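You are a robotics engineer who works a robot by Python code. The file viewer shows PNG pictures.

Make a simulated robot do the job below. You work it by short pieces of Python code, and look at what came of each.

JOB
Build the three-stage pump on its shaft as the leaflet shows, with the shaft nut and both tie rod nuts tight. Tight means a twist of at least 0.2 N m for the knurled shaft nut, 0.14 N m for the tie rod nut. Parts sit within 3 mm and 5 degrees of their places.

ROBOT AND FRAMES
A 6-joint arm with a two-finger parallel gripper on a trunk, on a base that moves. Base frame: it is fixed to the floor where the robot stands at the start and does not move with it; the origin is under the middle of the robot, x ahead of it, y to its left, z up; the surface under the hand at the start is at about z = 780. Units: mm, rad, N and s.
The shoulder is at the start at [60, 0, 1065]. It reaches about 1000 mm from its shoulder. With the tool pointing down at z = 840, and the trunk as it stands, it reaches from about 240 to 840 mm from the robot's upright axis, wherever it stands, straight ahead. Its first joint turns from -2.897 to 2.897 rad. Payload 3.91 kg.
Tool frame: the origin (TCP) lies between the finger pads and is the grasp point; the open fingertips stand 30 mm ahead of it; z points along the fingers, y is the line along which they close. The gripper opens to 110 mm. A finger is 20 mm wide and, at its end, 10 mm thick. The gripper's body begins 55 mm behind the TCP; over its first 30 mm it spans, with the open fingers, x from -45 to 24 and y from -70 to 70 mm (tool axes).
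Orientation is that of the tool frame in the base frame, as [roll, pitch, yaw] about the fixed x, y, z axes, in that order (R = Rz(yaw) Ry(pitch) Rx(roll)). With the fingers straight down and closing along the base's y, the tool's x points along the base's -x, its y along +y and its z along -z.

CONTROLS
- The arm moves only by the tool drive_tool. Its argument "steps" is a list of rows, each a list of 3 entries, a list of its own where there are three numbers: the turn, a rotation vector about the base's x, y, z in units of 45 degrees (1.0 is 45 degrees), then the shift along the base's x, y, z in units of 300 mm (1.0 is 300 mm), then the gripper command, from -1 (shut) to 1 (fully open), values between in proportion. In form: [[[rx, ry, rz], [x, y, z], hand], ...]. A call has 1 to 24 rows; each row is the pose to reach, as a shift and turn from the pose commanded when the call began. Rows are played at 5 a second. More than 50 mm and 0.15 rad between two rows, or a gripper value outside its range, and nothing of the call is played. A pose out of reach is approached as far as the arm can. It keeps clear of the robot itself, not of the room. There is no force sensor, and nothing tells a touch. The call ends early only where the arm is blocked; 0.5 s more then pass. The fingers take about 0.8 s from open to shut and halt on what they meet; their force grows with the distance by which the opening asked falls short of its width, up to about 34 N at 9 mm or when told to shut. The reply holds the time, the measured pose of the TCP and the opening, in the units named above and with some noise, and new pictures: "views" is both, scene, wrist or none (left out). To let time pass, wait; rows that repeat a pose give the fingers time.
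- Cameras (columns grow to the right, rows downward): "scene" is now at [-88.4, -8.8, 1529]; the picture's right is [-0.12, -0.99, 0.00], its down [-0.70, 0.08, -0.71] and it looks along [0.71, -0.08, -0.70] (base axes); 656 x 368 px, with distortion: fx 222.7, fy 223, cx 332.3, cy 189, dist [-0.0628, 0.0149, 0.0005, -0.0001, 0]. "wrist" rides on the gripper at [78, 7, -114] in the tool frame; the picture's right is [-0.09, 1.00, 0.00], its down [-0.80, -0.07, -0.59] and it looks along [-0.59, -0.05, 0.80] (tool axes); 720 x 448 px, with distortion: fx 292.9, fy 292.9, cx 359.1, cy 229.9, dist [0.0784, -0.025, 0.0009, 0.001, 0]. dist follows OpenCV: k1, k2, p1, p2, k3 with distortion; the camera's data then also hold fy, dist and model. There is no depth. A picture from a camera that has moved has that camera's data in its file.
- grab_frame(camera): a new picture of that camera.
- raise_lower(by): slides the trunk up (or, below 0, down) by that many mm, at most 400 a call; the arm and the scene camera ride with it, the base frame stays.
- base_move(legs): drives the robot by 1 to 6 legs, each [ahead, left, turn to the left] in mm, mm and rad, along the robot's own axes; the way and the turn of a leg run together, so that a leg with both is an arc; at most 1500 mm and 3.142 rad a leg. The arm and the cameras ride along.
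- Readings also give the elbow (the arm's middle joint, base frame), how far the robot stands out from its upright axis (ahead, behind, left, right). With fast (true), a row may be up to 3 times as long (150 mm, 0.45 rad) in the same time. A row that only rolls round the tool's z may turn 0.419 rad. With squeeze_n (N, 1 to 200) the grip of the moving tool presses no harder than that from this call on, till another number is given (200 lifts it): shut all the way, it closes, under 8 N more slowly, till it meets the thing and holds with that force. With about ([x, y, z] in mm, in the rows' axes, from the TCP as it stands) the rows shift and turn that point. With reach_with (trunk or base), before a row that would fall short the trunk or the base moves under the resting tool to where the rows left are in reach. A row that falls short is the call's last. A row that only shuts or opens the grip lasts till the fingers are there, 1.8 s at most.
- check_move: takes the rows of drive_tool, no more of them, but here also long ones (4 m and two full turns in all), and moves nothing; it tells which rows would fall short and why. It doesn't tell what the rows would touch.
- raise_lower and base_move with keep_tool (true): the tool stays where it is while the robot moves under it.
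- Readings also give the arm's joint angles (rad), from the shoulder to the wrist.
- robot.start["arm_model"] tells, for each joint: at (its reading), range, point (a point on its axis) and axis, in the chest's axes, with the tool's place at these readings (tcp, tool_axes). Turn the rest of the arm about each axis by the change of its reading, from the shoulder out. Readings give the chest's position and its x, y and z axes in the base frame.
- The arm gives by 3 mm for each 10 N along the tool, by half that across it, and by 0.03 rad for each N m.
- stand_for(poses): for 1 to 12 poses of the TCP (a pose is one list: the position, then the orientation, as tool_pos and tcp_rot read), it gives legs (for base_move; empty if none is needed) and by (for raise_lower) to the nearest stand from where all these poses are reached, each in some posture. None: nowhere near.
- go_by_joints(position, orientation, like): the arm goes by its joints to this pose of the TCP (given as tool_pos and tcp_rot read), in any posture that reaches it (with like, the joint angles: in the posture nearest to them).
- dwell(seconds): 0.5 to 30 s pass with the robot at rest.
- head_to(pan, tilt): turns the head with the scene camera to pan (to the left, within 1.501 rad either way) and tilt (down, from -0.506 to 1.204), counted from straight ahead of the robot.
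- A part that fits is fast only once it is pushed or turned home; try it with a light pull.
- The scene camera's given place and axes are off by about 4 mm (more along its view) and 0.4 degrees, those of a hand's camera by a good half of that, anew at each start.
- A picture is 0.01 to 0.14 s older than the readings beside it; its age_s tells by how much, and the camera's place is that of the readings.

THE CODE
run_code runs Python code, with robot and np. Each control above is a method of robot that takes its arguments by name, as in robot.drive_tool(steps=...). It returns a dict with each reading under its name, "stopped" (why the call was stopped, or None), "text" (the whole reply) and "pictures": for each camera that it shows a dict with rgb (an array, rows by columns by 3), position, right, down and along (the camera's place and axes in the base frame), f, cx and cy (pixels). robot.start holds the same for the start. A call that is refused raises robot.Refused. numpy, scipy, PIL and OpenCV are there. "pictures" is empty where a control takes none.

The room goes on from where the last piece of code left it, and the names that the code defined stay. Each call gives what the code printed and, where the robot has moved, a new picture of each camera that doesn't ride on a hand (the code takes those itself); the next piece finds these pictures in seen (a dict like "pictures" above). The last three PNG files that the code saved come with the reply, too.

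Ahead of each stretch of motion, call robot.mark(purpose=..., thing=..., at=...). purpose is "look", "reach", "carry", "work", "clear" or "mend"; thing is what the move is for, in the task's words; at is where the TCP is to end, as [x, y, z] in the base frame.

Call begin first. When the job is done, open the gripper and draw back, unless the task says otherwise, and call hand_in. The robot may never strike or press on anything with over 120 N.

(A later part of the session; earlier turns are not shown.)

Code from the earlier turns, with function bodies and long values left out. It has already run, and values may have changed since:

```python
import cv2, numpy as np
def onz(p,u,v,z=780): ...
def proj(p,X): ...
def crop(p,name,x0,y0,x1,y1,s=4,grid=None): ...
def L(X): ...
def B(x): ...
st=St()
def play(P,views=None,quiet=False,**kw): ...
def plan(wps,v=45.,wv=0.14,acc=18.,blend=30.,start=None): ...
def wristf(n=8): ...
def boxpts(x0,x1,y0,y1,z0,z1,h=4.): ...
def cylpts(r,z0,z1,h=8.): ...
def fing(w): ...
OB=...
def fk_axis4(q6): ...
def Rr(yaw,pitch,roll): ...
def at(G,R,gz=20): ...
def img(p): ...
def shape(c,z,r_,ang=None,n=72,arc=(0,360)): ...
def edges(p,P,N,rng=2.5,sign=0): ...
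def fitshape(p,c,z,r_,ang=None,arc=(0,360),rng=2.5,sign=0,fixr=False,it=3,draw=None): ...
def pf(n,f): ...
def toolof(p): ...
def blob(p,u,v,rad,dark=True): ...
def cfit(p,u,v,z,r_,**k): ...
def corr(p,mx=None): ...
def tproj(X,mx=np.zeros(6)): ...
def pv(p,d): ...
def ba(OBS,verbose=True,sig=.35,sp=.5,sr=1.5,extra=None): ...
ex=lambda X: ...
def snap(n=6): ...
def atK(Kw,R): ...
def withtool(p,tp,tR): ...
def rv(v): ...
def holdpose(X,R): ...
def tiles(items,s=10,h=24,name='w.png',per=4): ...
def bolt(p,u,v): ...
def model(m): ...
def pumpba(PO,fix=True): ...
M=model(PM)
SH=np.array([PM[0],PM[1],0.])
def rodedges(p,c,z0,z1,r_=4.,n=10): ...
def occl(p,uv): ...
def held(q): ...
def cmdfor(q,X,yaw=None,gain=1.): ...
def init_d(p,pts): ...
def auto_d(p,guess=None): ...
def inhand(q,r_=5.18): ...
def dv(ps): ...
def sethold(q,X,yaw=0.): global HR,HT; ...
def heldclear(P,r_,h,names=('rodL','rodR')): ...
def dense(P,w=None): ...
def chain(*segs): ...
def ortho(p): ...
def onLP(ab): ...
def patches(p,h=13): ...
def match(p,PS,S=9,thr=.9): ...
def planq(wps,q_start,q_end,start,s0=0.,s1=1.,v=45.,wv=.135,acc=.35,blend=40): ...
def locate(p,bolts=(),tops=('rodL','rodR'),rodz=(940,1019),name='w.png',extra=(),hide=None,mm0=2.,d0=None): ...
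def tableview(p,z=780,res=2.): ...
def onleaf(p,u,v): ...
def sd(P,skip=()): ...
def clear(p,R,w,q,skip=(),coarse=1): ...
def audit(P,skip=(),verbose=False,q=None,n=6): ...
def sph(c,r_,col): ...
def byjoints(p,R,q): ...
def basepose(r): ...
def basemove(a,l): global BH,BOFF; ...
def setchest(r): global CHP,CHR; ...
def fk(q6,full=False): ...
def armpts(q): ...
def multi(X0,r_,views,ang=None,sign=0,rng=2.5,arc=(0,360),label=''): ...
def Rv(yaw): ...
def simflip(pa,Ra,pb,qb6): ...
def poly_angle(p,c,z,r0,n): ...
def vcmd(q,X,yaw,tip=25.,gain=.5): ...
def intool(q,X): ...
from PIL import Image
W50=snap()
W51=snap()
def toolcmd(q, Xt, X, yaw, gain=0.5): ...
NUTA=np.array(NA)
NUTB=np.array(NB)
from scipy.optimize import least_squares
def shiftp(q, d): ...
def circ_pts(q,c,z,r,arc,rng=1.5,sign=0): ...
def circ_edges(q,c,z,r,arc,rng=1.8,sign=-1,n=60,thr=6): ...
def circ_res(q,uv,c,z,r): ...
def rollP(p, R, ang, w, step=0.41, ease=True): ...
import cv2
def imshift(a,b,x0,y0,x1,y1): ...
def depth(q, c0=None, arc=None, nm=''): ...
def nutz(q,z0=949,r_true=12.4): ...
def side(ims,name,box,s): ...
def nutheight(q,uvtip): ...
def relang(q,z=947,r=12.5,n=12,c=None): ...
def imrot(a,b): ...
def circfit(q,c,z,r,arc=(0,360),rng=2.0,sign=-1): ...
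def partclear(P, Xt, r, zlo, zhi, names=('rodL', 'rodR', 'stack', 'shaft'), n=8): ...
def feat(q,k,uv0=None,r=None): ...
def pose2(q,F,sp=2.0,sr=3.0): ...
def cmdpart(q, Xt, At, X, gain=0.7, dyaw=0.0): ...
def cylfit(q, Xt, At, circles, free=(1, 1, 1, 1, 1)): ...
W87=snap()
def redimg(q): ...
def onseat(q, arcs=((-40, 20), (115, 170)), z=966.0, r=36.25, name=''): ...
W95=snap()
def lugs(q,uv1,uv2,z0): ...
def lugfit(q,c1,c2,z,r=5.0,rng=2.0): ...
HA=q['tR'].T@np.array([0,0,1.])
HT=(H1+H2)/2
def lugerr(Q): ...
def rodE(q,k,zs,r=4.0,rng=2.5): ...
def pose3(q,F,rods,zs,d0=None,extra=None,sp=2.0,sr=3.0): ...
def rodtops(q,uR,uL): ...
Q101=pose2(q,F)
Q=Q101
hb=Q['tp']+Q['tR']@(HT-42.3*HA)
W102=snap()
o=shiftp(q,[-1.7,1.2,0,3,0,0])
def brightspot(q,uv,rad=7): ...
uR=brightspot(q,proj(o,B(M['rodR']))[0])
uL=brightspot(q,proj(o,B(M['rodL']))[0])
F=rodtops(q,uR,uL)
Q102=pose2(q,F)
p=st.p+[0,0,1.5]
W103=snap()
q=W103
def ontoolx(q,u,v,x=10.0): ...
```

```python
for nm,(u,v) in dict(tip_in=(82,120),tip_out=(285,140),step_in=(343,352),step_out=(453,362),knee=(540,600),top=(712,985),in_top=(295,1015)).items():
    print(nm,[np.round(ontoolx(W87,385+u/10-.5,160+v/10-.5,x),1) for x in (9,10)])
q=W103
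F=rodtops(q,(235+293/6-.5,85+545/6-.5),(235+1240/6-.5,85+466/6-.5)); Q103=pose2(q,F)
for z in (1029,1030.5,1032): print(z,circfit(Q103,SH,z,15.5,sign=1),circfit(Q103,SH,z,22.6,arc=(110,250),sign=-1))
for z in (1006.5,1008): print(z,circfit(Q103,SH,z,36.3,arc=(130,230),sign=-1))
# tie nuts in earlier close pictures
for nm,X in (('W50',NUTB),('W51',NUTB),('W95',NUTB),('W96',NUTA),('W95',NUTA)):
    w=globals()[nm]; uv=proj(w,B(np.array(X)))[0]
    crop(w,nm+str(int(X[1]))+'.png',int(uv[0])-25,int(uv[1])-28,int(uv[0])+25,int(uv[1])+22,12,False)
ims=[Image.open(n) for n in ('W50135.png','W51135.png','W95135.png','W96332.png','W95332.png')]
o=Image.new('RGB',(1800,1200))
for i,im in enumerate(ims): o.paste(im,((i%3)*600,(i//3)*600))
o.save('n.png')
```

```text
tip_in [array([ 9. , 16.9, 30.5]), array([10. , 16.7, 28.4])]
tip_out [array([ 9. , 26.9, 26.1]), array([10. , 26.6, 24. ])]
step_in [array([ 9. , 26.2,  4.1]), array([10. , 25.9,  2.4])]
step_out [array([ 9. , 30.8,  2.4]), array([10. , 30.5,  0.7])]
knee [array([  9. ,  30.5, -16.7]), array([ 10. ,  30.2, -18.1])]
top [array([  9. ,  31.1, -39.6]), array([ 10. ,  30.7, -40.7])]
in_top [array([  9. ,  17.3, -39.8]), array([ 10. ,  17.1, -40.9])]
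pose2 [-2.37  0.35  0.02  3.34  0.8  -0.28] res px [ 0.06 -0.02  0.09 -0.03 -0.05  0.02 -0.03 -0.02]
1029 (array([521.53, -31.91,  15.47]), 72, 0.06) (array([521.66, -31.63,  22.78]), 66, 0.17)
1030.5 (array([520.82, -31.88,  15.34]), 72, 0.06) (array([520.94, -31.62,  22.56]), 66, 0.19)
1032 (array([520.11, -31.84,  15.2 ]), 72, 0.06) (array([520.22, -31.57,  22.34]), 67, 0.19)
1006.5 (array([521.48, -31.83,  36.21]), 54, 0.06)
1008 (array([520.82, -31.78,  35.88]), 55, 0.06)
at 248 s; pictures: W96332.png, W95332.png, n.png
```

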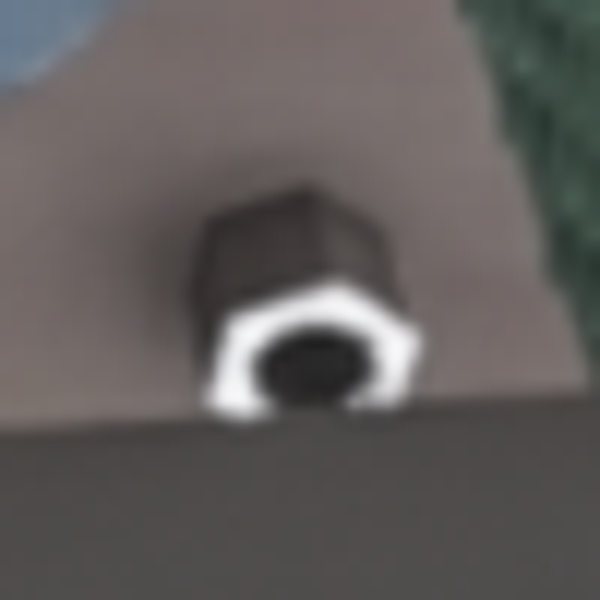

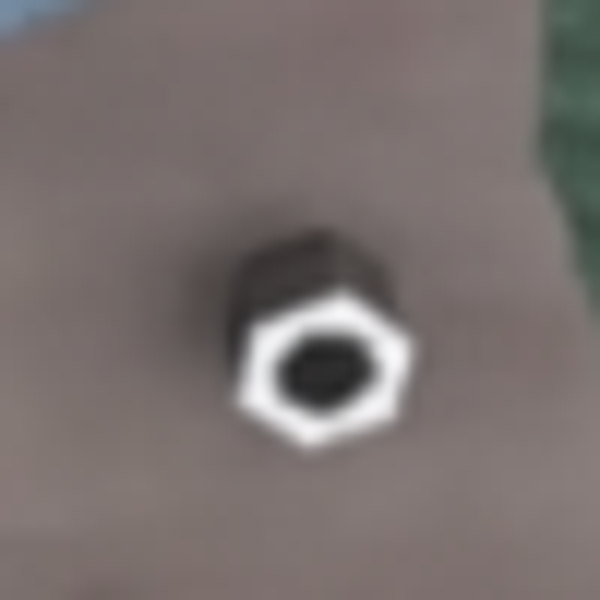

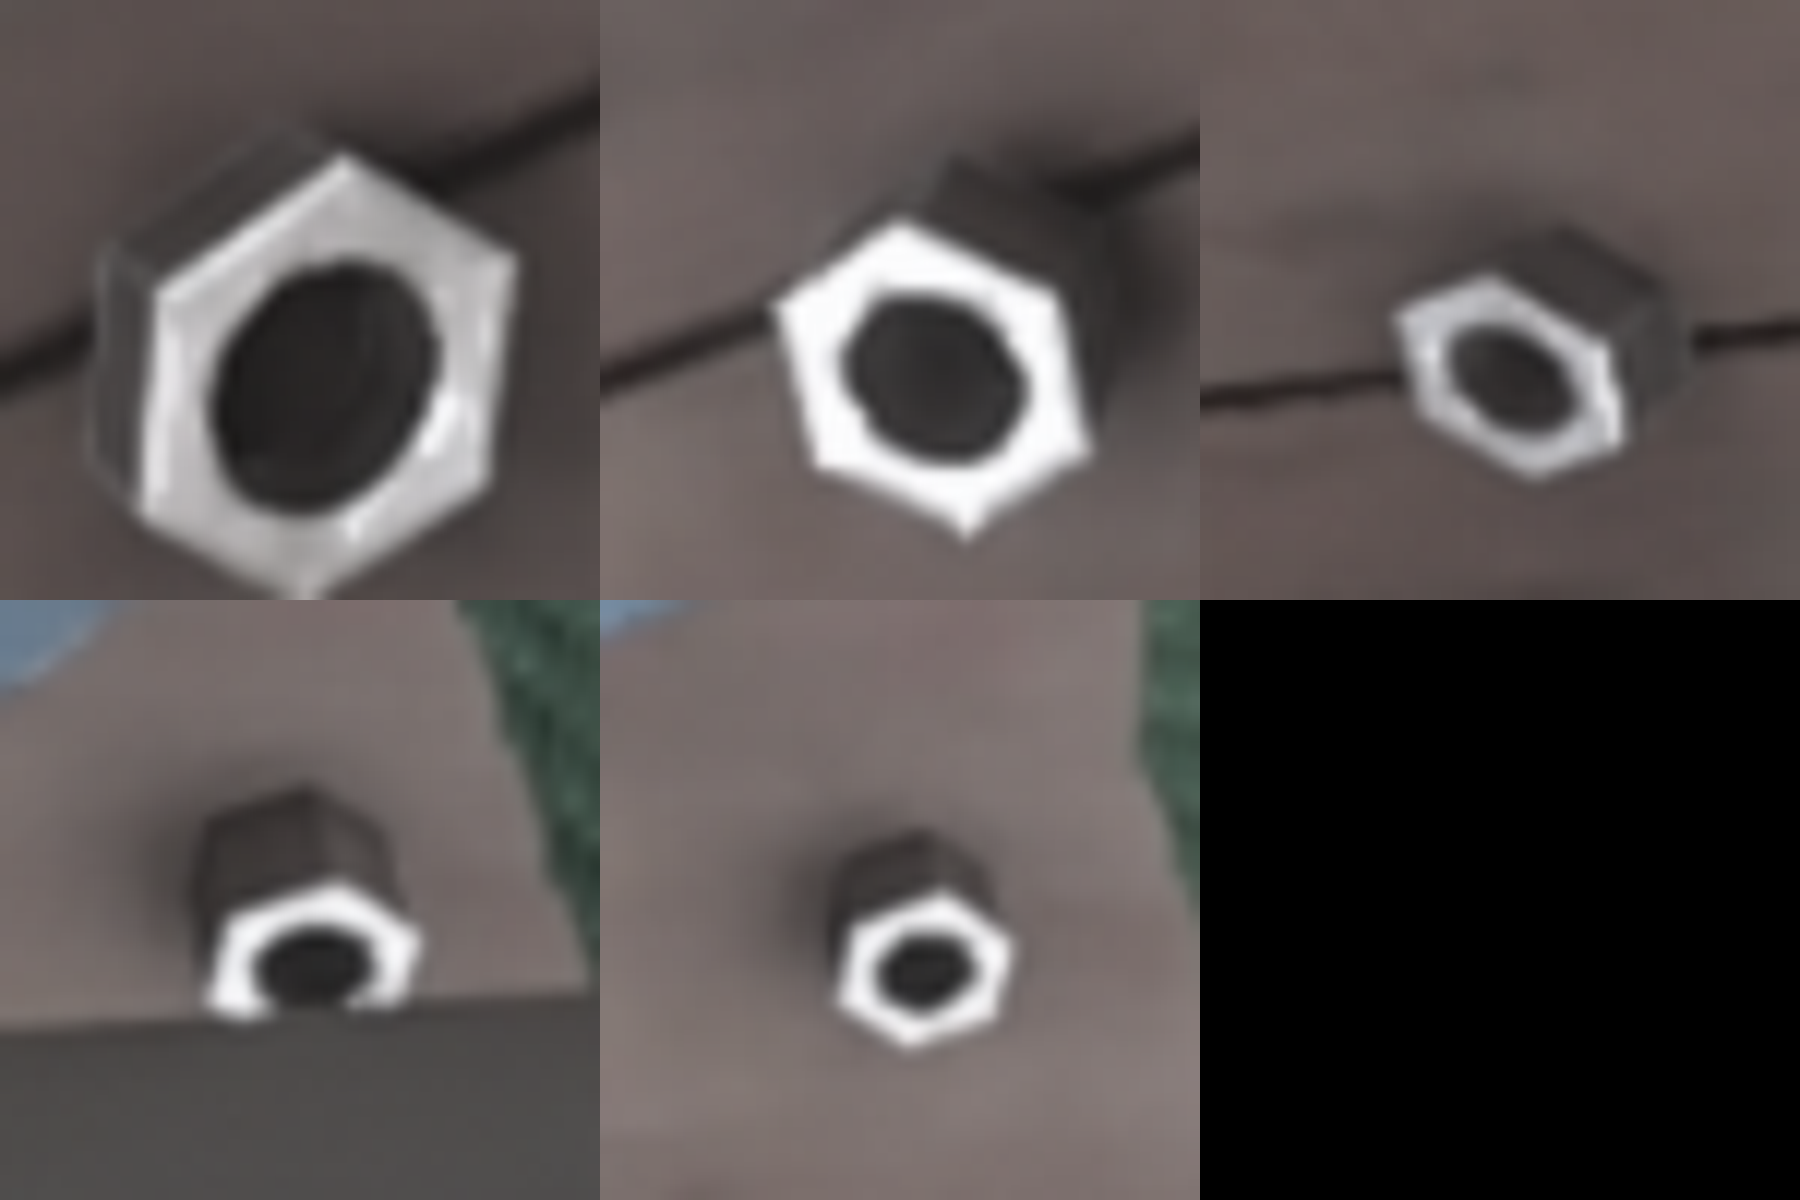

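```python
def hexfit(q,c,z,r=7.5):
    best=None
    for a in np.arange(0,60,7.5):
        f=fitshape(q,np.array(c[:2]),z,r*np.cos(np.pi/6),ang=np.radians(a),rng=1.5,sign=-1)
        if best is None or f['rms']<best['rms']: best=f
    return best
def hexpts(q,V,z):
    X=np.array([L(onz(q,u,v,z))[:2] for u,v in V]); c=X.mean(0); d=X-c
    a=np.degrees(np.angle(np.exp(6j*np.arctan2(d[:,1],d[:,0])).sum())/6)%60
    return c,np.linalg.norm(d,axis=1).mean(),a
def org(nm,X):
    uv=proj(globals()[nm],B(np.array(X)))[0]; return np.array([int(uv[0])-25,int(uv[1])-28])-.5
for z in (788.9,791):
    print(z,'B50',hexpts(W50,org('W50',NUTB)+np.array([(345,152),(518,262),(490,487),(305,612),(140,515),(153,295)])/12,z))
    print(z,'B51',hexpts(W51,org('W51',NUTB)+np.array([(300,215),(457,290),(492,457),(368,542),(215,463),(173,303)])/12,z))
    print(z,'B95',hexpts(W95,org('W95',NUTB)+np.array([(292,273),(408,345),(428,445),(335,482),(218,415),(192,315)])/12,z))
    print(z,'A95',hexpts(W95,org('W95',NUTA)+np.array([(343,287),(417,345),(397,417),(310,450),(236,403),(253,327)])/12,z))
for nm,X,top,bot in (('W96',NUTA,(338,278),(308,180)),('W51',NUTB,(300,215),(355,152)),('W95',NUTB,(292,273),(365,222))):
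    w=globals()[nm]; b=L(onz(w,*(org(nm,X)+np.array(bot)/12),778.3))
    print(nm,[(z,round(float(np.linalg.norm(L(onz(w,*(org(nm,X)+np.array(top)/12),z))[:2]-b[:2])),2)) for z in (788,789,790,791,792,793)])
OB['stack']=(SH[0],SH[1],37,1007); OB.pop('valve',None); OB['neck']=(521.4,-31.8,22.8,1029.5); OB['lugL']=(521.6,17.4,12,1007); OB['lugR']=(522.35,-82.6,12,1007)
```

```text
788.9 B50 (array([501.507, 134.84 ]), np.float64(7.6203500871624135), np.float64(42.8196682234757))
788.9 B51 (array([501.286, 135.011]), np.float64(7.836545389270294), np.float64(42.324060207404216))
788.9 B95 (array([505.578, 133.723]), np.float64(7.941802274922041), np.float64(42.93386239455212))
788.9 A95 (array([589.034, 333.453]), np.float64(7.8796372518989815), np.float64(46.63353526779352))
791 B50 (array([502.039, 135.233]), np.float64(7.513735763103007), np.float64(42.81966822347579))
791 B51 (array([501.843, 134.186]), np.float64(7.736151313037387), np.float64(42.324060207404216))
791 B95 (array([504.857, 135.237]), np.float64(7.87297401214213), np.float64(42.93386239455212))
791 A95 (array([587.59 , 333.235]), np.float64(7.8113477472488535), np.float64(46.6335352677939))
W96 [(788, 0.77), (789, 0.38), (790, 1.14), (791, 2.01), (792, 2.89), (793, 3.78)]
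W51 [(788, 0.53), (789, 0.57), (790, 0.87), (791, 1.25), (792, 1.66), (793, 2.09)]
W95 [(788, 0.14), (789, 0.65), (790, 1.42), (791, 2.2), (792, 2.97), (793, 3.75)]
at 248 s; pictures: none, as the robot has not moved
```

```python
NBp=np.array([502.5,134.8,0])
wps=[(np.array([520,-20,1088.]),Rv(12),50),(np.array([505,120,1080.]),Rv(100),34),(np.array([502.5,136,960.]),Rv(162.7),30),(NBp+[0,0,840],Rv(162.7),30)]
P=plan(wps,v=48,blend=25)
audit(P)
robot.mark(purpose="reach",thing="tie rod nut",at=B(NBp+[0,0,811]).tolist())
play(P)
W104=snap(); q=W104
crop(q,'n.png',320,130,410,220,10,False)
```

```text
rows 25 q end [  -2.   50.   99.   -0.   31. -161.] maxstep [2. 6. 1. 0. 6. 8.] lim margin [146.  68.  53. 164.  45.  11.] min|q5| 31.0
{'fing-nutB': 22.0, 'fing-neck': 23.1, 'fing-rodL': 29.7, 'fing-table': 30.0, 'fing-rodR': 30.5, 'body-lugL': 34.6}
t 254.0 pos [504.6 134.9 852.5] err [2.1 0.  1.5] roterr [ 0.002 -0.004  0.001] w 30.7 stop None q [-0.03, 0.845, 0.0, 1.726, 0.003, 0.565, -2.817]
t 254.6 pos [503.9 135.5 840.7] err [1.4 0.7 0.7] roterr [ 0.002 -0.004  0.001] w 30.7 stop None q [-0.03, 0.869, 0.0, 1.726, 0.003, 0.543, -2.817]
cam-derived tool [502.4 135.8 842. ] d [-0.1  1.   2. ] dr [ 0.002 -0.002  0.002]
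at 255 s; pictures: scene, n.png
```

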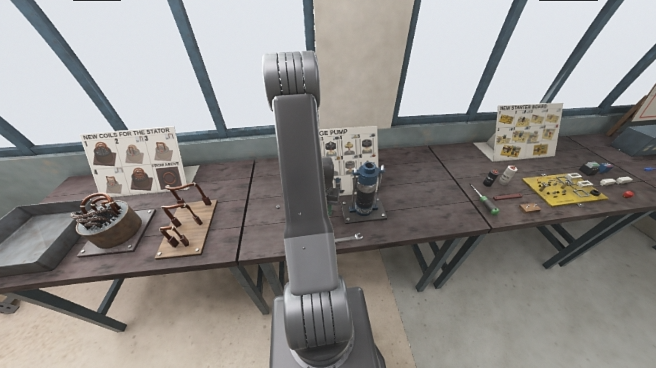

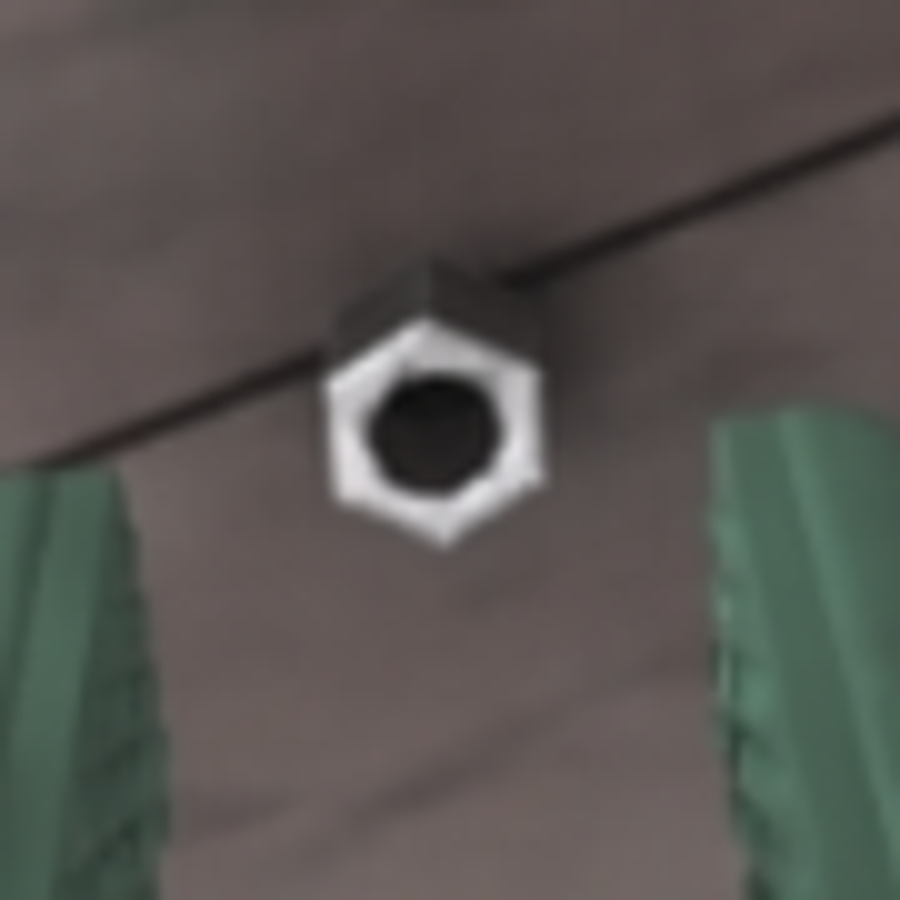

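```python
q=W104
c,r,a=hexpts(q,np.array([320-.5,130-.5])+np.array([(425,314),(541,371),(548,482),(443,550),(335,497),(326,385)])/10,788.7); print(c,r,a)
f=circfit(q,c,788.7,4.3,rng=1.2,sign=1); print(f,intool(q,np.r_[f[0][:2],788.7]))
p,R=vcmd(q,np.array([f[0][0],f[0][1],782.0]),120+a,tip=30,gain=0.6); print(p)
P=[(p+[0,0,19],R,27),(p+[0,0,6],R,27),(p,R,27)]
play(P)
W105=snap(); q=W105
f=circfit(q,f[0],788.7,4.3,rng=2,sign=1); print(f,intool(q,np.r_[f[0][:2],788.7]))
crop(q,'n.png',320,140,410,230,10,False)
```

```text
[501.291 135.713] 7.699734966781651 41.95213730185799
(array([501.29, 135.82,   4.19]), 72, 0.06) [-1.138  0.494 53.248]
[501.336 134.762 810.049]
t 255.7 pos [501.1 135.3 809.9] err [-0.2  0.5 -0.1] roterr [0.005 0.    0.004] w 26.6 stop None q [-0.031, 0.941, 0.0, 1.723, 0.003, 0.478, -2.808]
cam-derived tool [499.7 136.  811.1] d [-1.6  1.3  1.1] dr [0.003 0.002 0.006]
(array([500.09, 135.43,   4.23]), 72, 0.05) [ 0.606  0.473 22.442]
at 256 s; pictures: scene, n.png
```

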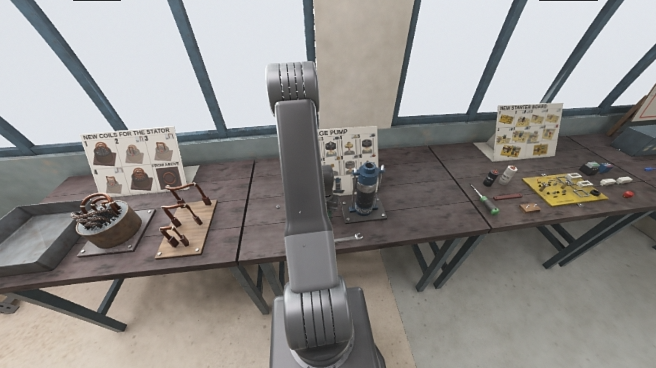

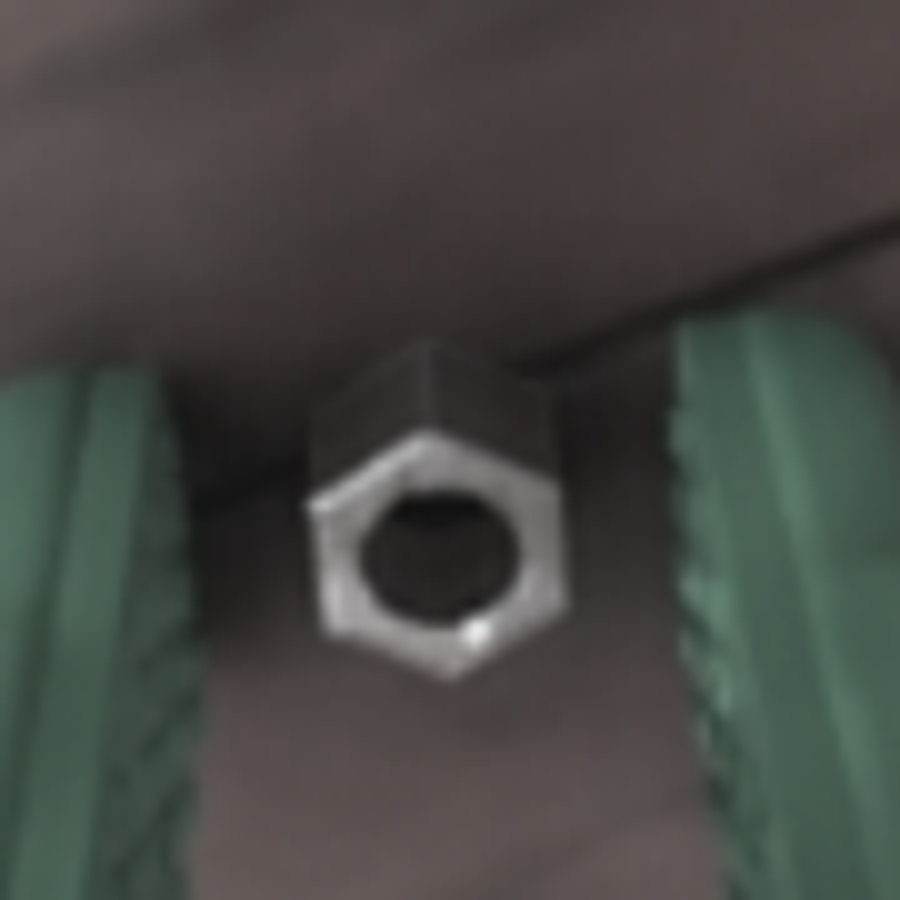

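```python
play([(st.p,st.R,0),(st.p,st.R,0)])
W106=snap(); q=W106
f=circfit(q,f[0],788.7,4.25,rng=2,sign=1); TN=intool(q,np.r_[f[0][:2],788.7]); print(f,TN)
TA=q['tR'].T@np.array([0,0,1.]); print(TA)
OB.pop('nutB',None)
RR=np.array([M['rodR'][0],M['rodR'][1],0])
wps=[(np.array([502,133,900.]),Rv(162),0),(np.array([508,100,1075.]),Rv(156),0),(np.array([520,-40,1090.]),Rv(146),0),(RR+[0,0,1080],Rv(143),0)]
P=plan(wps,v=45,blend=25)
audit([(a,b,13) for a,b,c in P])
print(partclear(P,TN,7.5,-10.5,0,names=('rodL','rodR','stack','neck','lugL')))
if 11<st.last['grip_width']<14.5:
    robot.mark(purpose="carry",thing="tie rod nut",at=B(RR+[0,0,1045]).tolist())
    play(P)
    W107=snap(); q=W107
    Image.fromarray(np.clip(q['rgb'],0,255).astype(np.uint8)).resize((1440,896),Image.LANCZOS).save('w.png')
    side([W106,q],'n.png',(330,135,400,225),10)
```

```text
t 256.7 pos [500.9 135.4 810.3] err [-0.4  0.6  0.3] roterr [0.005 0.    0.004] w 12.2 stop None q [-0.031, 0.939, 0.0, 1.723, 0.003, 0.48, -2.808]
cam-derived tool [499.5 136.1 811.5] d [-1.8  1.3  1.5] dr [0.003 0.003 0.006]
(array([500.18, 135.93,   4.24]), 72, 0.05) [ 0.757 -0.04  22.808]
[-0.004 -0.001 -1.   ]
rows 13 q end [  23.   35.   73.   -0.   72. -166.] maxstep [5. 5. 4. 0. 7. 2.] lim margin [141.  65.  53. 164.  43.   6.] min|q5| 29.0
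{'fing-table': 10.1, 'fing-neck': 22.4, 'fing-rodR': 26.6, 'fing-rodL': 28.5, 'body-lugL': 28.6, 'body-rodL': 30.2}
{'rodL': np.float64(25.8), 'rodR': np.float64(23.2), 'stack': np.float64(40.1), 'neck': np.float64(21.2), 'lugL': np.float64(41.3)}
t 260.2 pos [ 523.7  -82.9 1081.1] err [ 1.4 -0.3  1.1] roterr [0.002 0.001 0.001] w 12.2 stop None q [0.403, 0.609, 0.0, 1.279, 0.002, 1.253, -2.906]
cam-derived tool [ 522.   -82.1 1082.7] d [-0.3  0.5  2.7] dr [0.003 0.002 0.003]
at 260 s; pictures: scene, w.png, n.png
```

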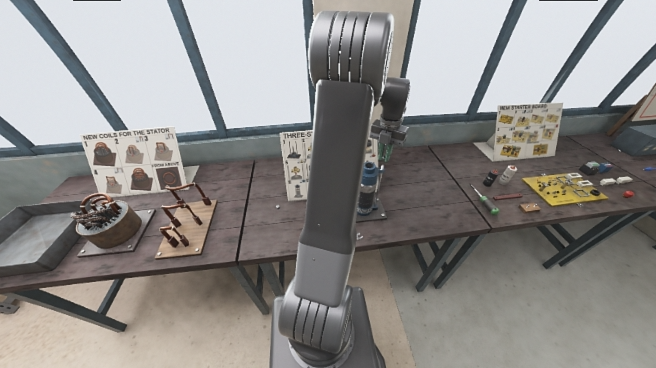

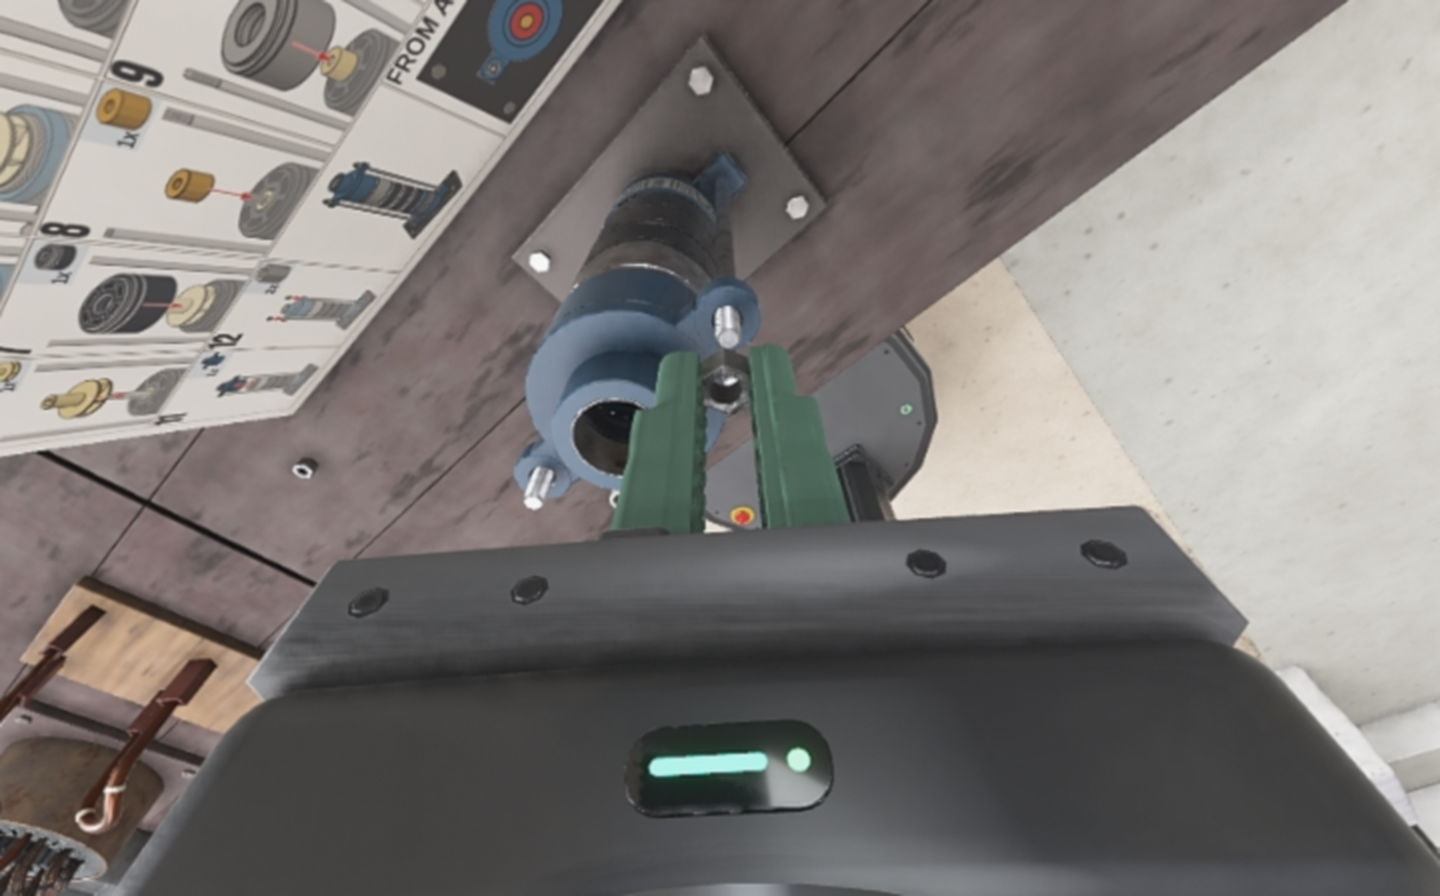

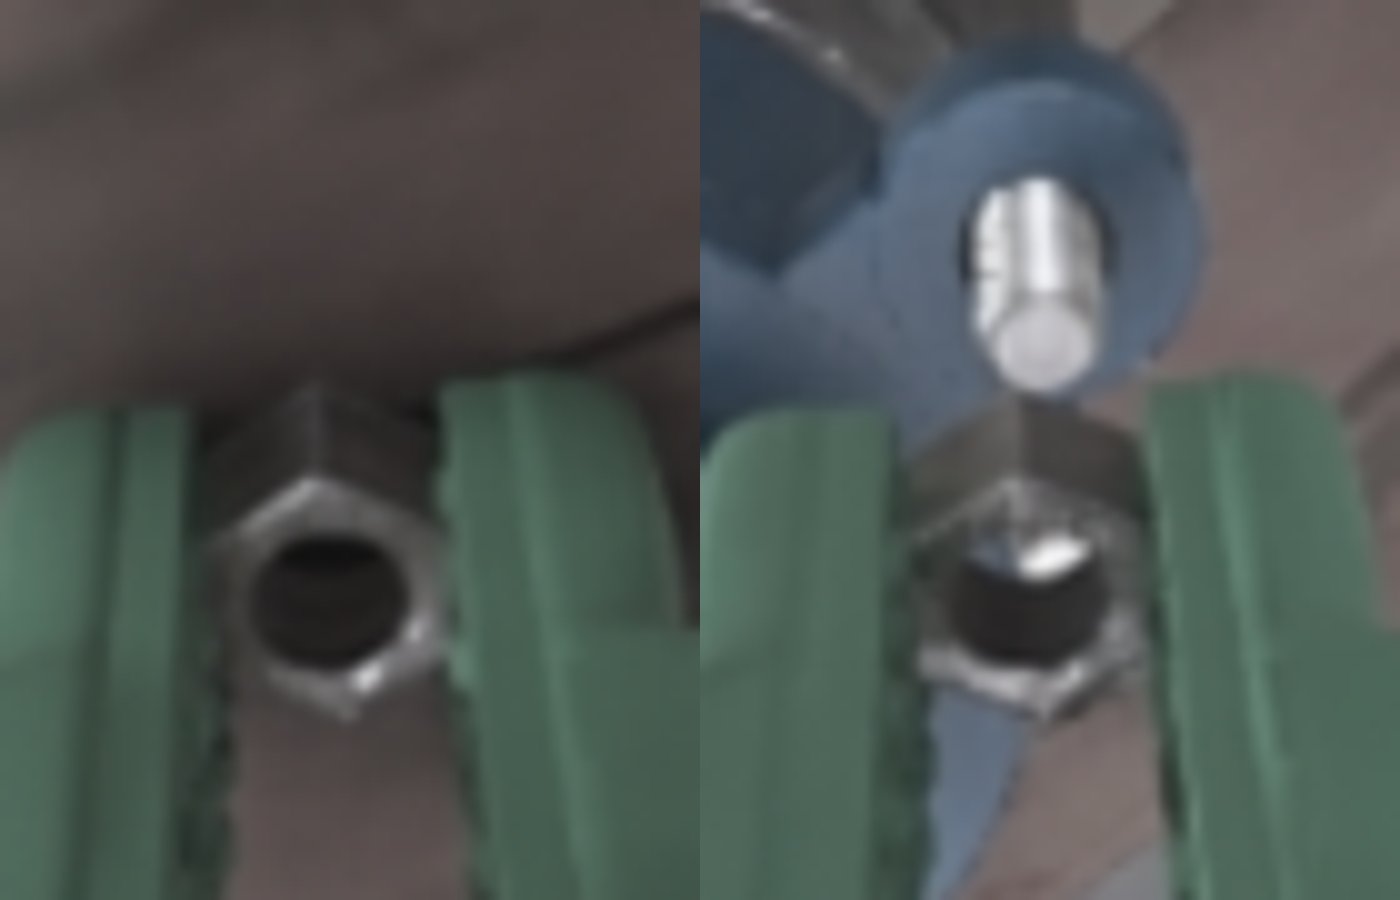

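```python
q=W107
def feats(q,d):
    F={}
    for k,u in d.items():
        X=M[k]; r=3.1 if k.startswith('rod') else 6.15
        f=fitshape(q,L(onz(q,u[0],u[1],X[2]))[:2],X[2],r,rng=1.0 if k.startswith('rod') else 1.8,sign=-1,fixr=True); F[k]=f['uv']
    return F
F=feats(q,{'rodR':(363.9,169.0),'rodL':(266.3,250.8),'bLF':(269.3,130.7),'bRF':(349.8,39.7),'bRN':(398.2,103.2)}); print(F)
Q107=pose2(q,F)
TB=TN-10.5*TA
print('nut bottom',Q107['tp']+Q107['tR']@TB,Q107['tR']@TA,M['rodR'])
p,R=cmdpart(Q107,TB,TA,RR+[0,0,1026.0],gain=0.6)
play(plan([(p,R,0)],v=12,acc=8))
W108=snap(); q=W108
side([q],'n.png',(330,135,400,225),10)
o=shiftp(q,np.r_[Q107['tp']-W107['tp'],0,0,0])
F=feats(q,{k:proj(o,B(np.array(M[k])))[0] for k in ('rodL','bLF','bRF','bRN')}); print(F)
Q108=pose2(q,F)
print('nut bottom',Q108['tp']+Q108['tR']@TB,Q108['tR']@TA,M['rodR'])
uv=F['rodL']; side([q],'n2.png',(int(uv[0])-20,int(uv[1])-25,int(uv[0])+20,int(uv[1])+15),12)
```

```text
{'rodR': array([363.84, 169.27]), 'rodL': array([266.08, 251.15]), 'bLF': array([269.23, 130.79]), 'bRF': array([349.98,  40.02]), 'bRN': array([398.26, 103.35])}
pose2 [ 1.96 -0.27 -1.18 -2.63  1.91  0.42] res px [-0.15 -0.04  0.03  0.01  0.04  0.01  0.04 -0.01  0.11  0.02]
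nut bottom [ 524.506  -82.808 1048.173] [0.001 0.002 1.   ] [ 522.348  -82.591 1023.2  ]
t 261.3 pos [ 521.1  -82.2 1058.8] err [0.9 0.2 1. ] roterr [0.001 0.001 0.001] w 12.2 stop None q [0.403, 0.628, 0.0, 1.316, 0.003, 1.197, -2.908]
cam-derived tool [ 519.8  -81.7 1058.8] d [-0.4  0.8  1. ] dr [ 0.002 -0.     0.003]
{'rodL': array([255.22, 270.21]), 'bLF': array([263.67, 134.97]), 'bRF': array([348.31,  39.76]), 'bRN': array([399.33, 106.44])}
pose2 [ 1.6  -0.71  0.17 -2.24  3.46  0.04] res px [-0.13 -0.04  0.16  0.07 -0.02 -0.02  0.09 -0.01]
nut bottom [ 521.983  -82.773 1025.708] [0.    0.002 1.   ] [ 522.348  -82.591 1023.2  ]
at 261 s; pictures: scene, n.png, n2.png
```

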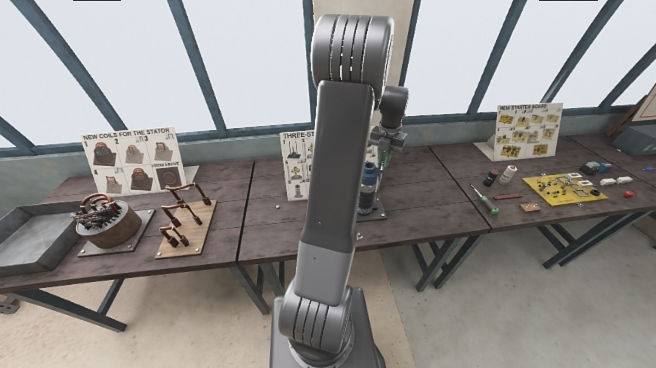

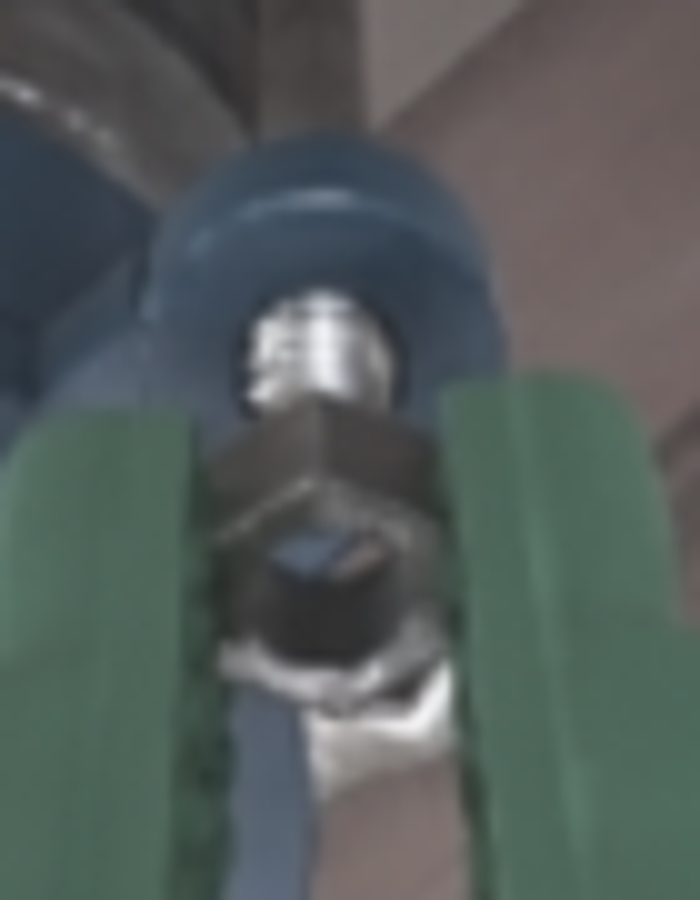

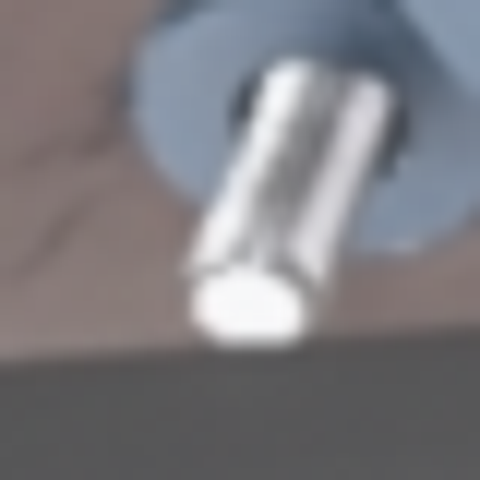

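```python
p=st.p+[0.2,0.1,0]
play([(p+[0,0,-2.5],st.R,0),(p+[0,0,-6.5],st.R,0)])
W109=snap(); q=W109
side([W108,q],'n.png',(330,135,400,225),10)
def lugpose(q,c0,z=1007.0,r=12.0,nm=''):
    a0=np.degrees(np.arctan2(q['tR'][1,0],q['tR'][0,0]))
    return a0
print(imshift(W108,W109,345,145,385,168))
```

```text
t 262.0 pos [ 522.8  -82.7 1052.4] err [ 2.4 -0.4  1.1] roterr [0.001 0.001 0.001] w 12.2 stop None q [0.401, 0.635, 0.0, 1.321, 0.002, 1.183, -2.906]
cam-derived tool [ 520.6  -82.  1052.7] d [0.3 0.3 1.4] dr [-0.001  0.     0.004]
[1.181 3.217]
at 262 s; pictures: scene, n.png
```

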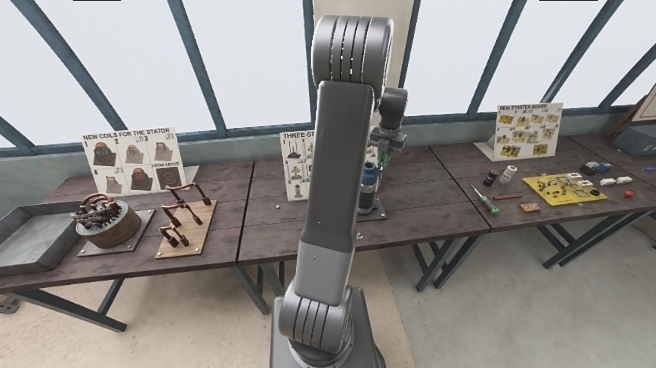

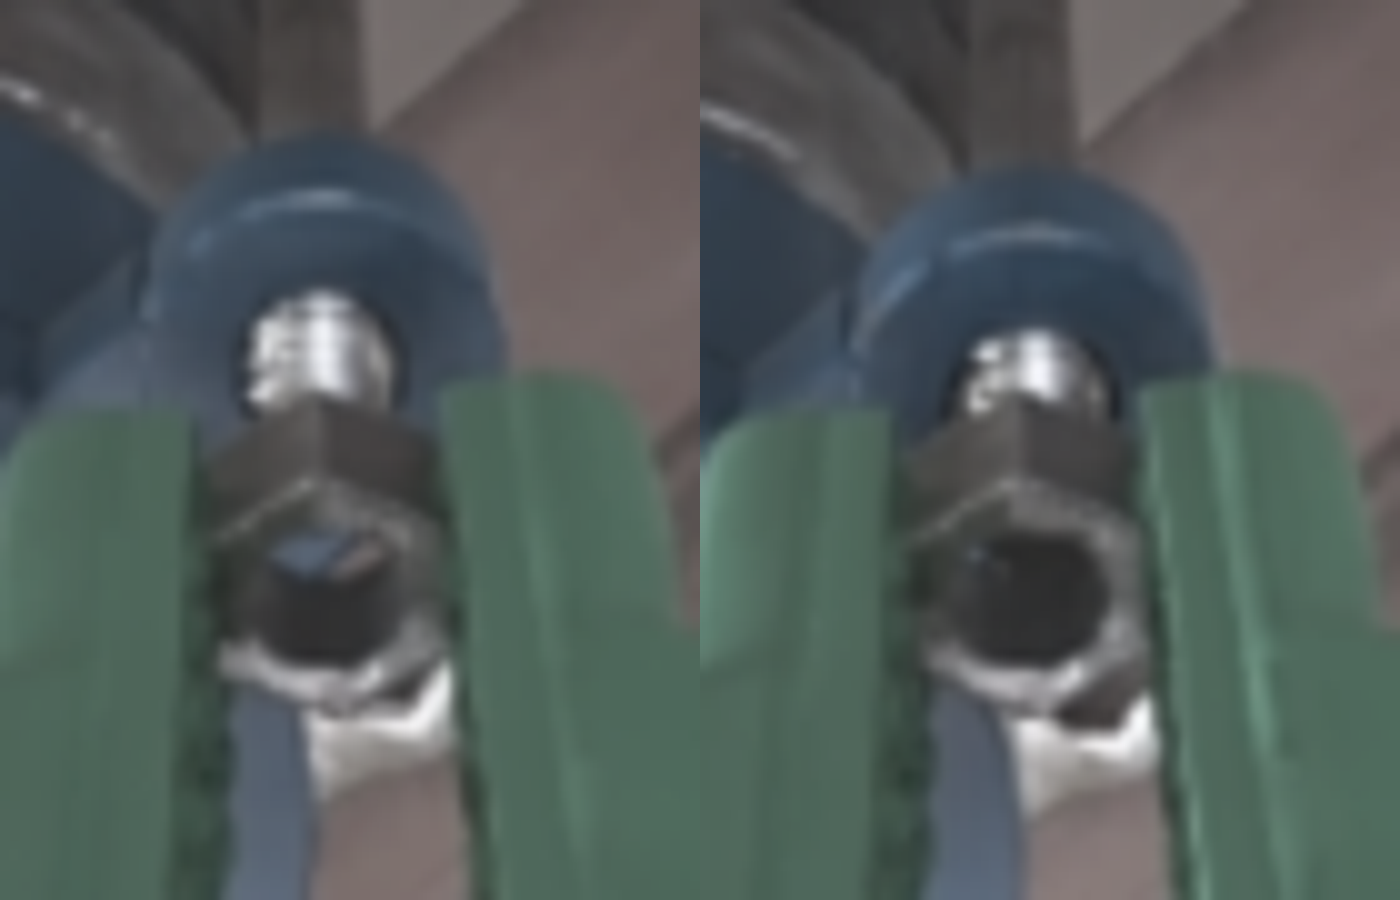

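```python
p=st.p.copy()
play([(p+[0,0,-4.5],st.R,0),(p+[0,0,-8.5],st.R,0)])
W110=snap(); q=W110
side([W109,q],'n.png',(330,135,400,225),10)
def neckpose(q,F=None):
    # pose from the bolts and the neck's bore (a circle at a known place)
    pass
for nm in ('W108','W109','W110'):
    w=globals()[nm]; o=shiftp(w,[1.6,-0.7,0,-2.2,3.4,0])
    F=feats(w,{k:proj(o,B(np.array(M[k])))[0] for k in ('bLF','bRF','bRN')})
    uv=circ_edges(o,(521.4,-31.8),1029.3,15.45,(-40,110),rng=2.5,sign=1,n=30)
    def res(d):
        o=shiftp(w,d)
        return np.concatenate([circ_res(o,uv,(521.4,-31.8),1029.3,15.45)/0.3]+[(proj(o,B(np.array(M[k])))[0]-u)/0.35 for k,u in F.items()]+[np.array(d[:3])/2,np.array(d[3:])/3])
    so=least_squares(res,np.zeros(6),loss='soft_l1',jac='3-point'); o=shiftp(w,so.x)
    print(nm,np.round(so.x,1),len(uv),'nut bottom',o['tp']+o['tR']@TB)
```

```text
t 262.7 pos [ 521.7  -81.7 1044.1] err [1.4 0.6 1.3] roterr [-0.001  0.003  0.001] w 12.2 stop None q [0.401, 0.646, 0.0, 1.333, 0.0, 1.162, -2.906]
cam-derived tool [ 520.4  -81.2 1045.7] d [0.  1.1 2.9] dr [-0.     0.002  0.005]
W108 [ 1.6 -0.4  0.8 -3.5  3.3  0.4] 30 nut bottom [ 522.008  -82.538 1026.327]
W109 [ 1.1  0.8  0.8 -3.2  2.3 -0.1] 30 nut bottom [ 522.349  -81.701 1020.241]
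W110 [ 1.  -0.8 -0.2 -1.6  2.5 -0.8] 30 nut bottom [ 521.962  -82.44  1012.187]
at 263 s; pictures: scene, n.png
```

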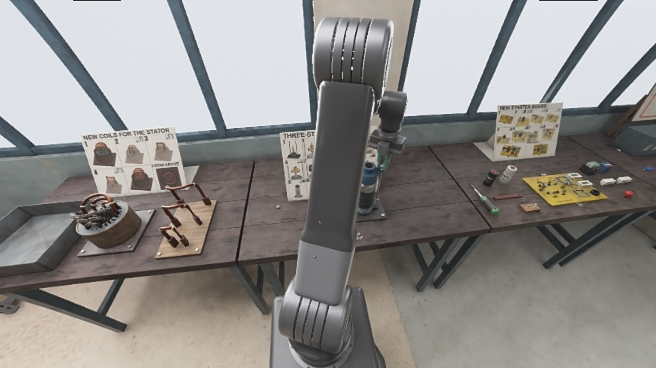

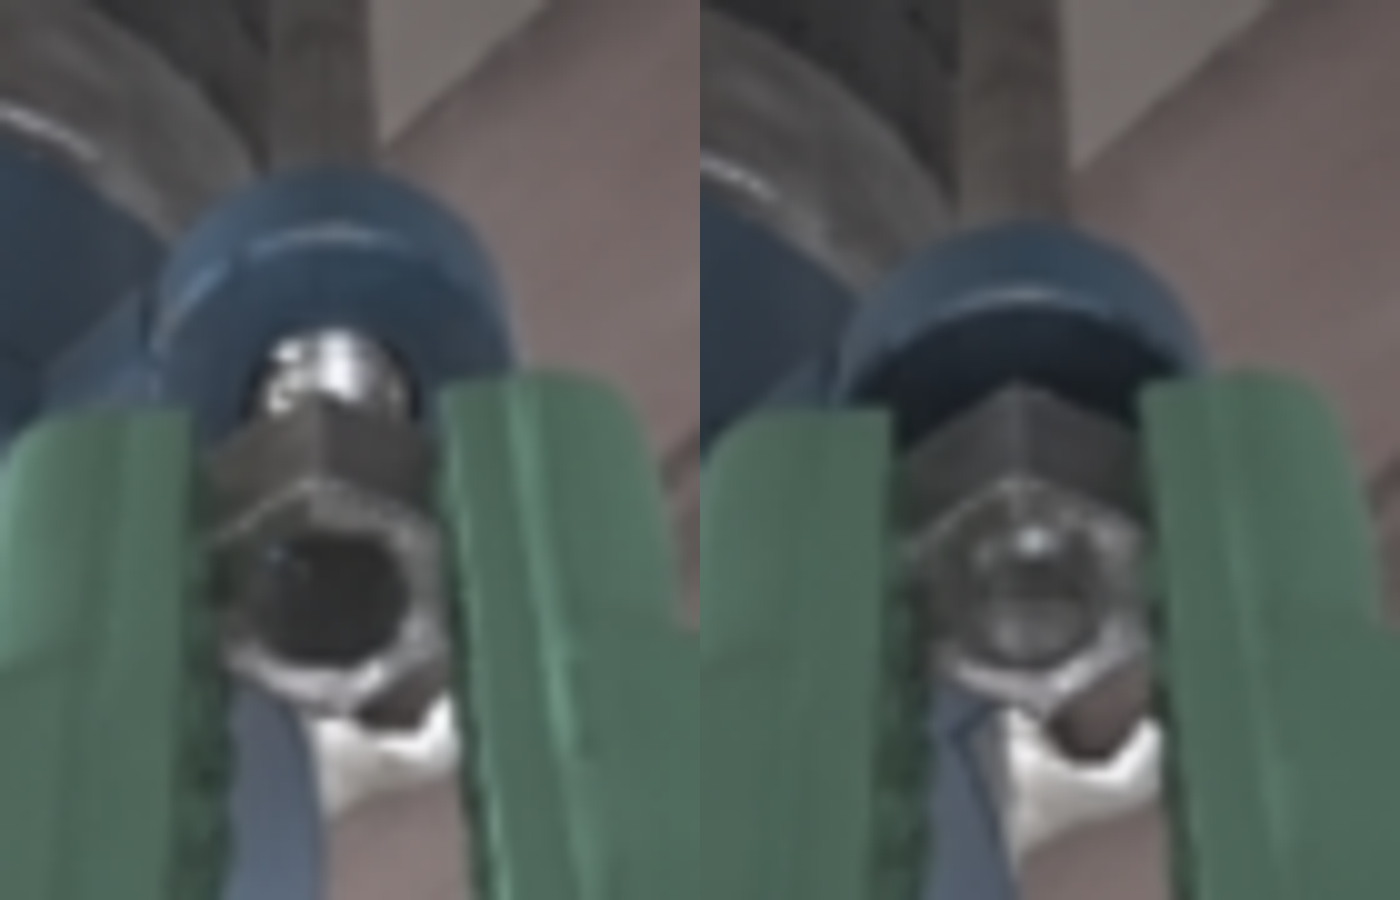

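```python
def rollAbout(p,R,Xt,ang,w,step=0.41):
    c=np.array(p)+R@np.array([Xt[0],Xt[1],0])
    return [(c-Rn@np.array([Xt[0],Xt[1],0]),Rn,w) for _,Rn,_ in rollP(p,R,ang,w,step)]
p=st.p+[0.1,0,-1.8]
robot.mark(purpose="work",thing="tie rod nut",at=B(p).tolist())
try:
    play([(p,st.R,0)]+rollAbout(p,st.R,TN,np.radians(300),0))
except robot.Refused as e:
    print('refused',e)
    p=p+0.5*st.R@np.array([TN[0],TN[1],0])
    play([(p,st.R,0)]+rollP(p,st.R,np.radians(300),0))
W111=snap(); q=W111
side([W110,q],'n.png',(330,135,400,225),10)
```

```text
t 266.1 pos [ 519.9  -84.7 1042.4] err [-0.5 -1.7  1.4] roterr [ 0.001 -0.004 -0.001] w 12.2 stop None q [0.407, 0.648, 0.0, 1.333, 0.002, 1.159, 2.328]
cam-derived tool [ 520.   -84.1 1044.1] d [-0.4 -1.   3.1] dr [ 0.001 -0.     0.001]
at 266 s; pictures: scene, n.png
```

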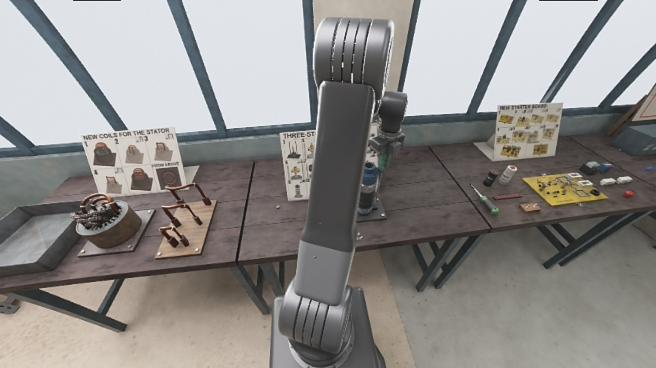

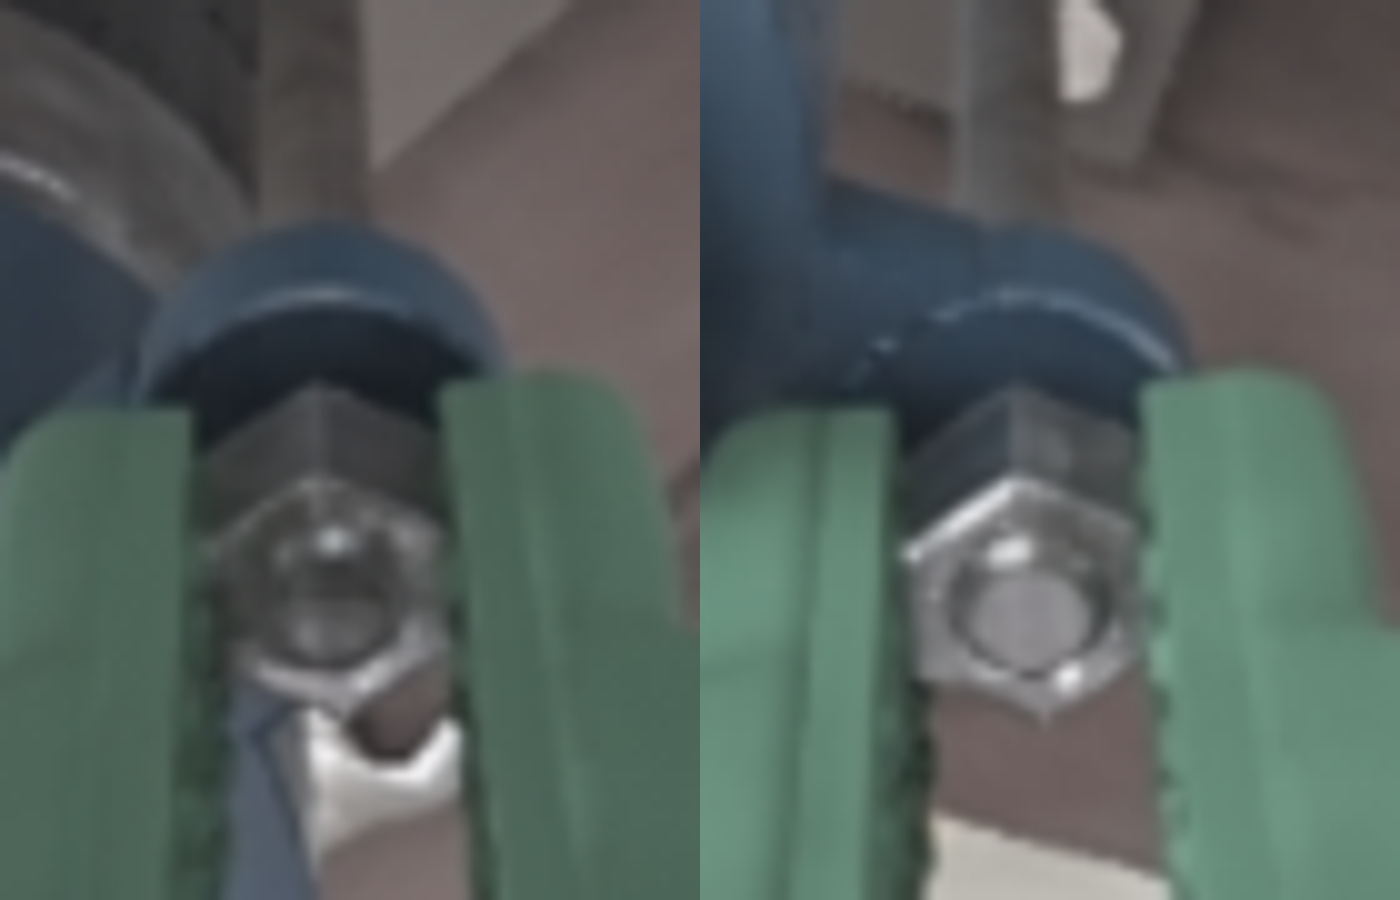

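```python
c=st.p+st.R@np.array([TN[0],TN[1],0])   # commanded place of the nut's axis
p=c+[0,0,0]
play([(st.p,st.R,21),(p,st.R,21)]+rollP(p,st.R,-np.radians(300),21))
W112=snap(); q=W112
side([W110,q],'n.png',(330,135,400,225),10)
```

```text
t 270.2 pos [ 522.2  -81.1 1041.3] err [1.1 1.6 0.3] roterr [ 0.002 -0.002  0.005] w 21.0 stop None q [0.403, 0.649, 0.0, 1.333, 0.003, 1.157, -2.911]
cam-derived tool [ 522.   -81.8 1041.8] d [0.9 1.  0.8] dr [ 0.002 -0.001  0.006]
at 270 s; pictures: scene, n.png
```

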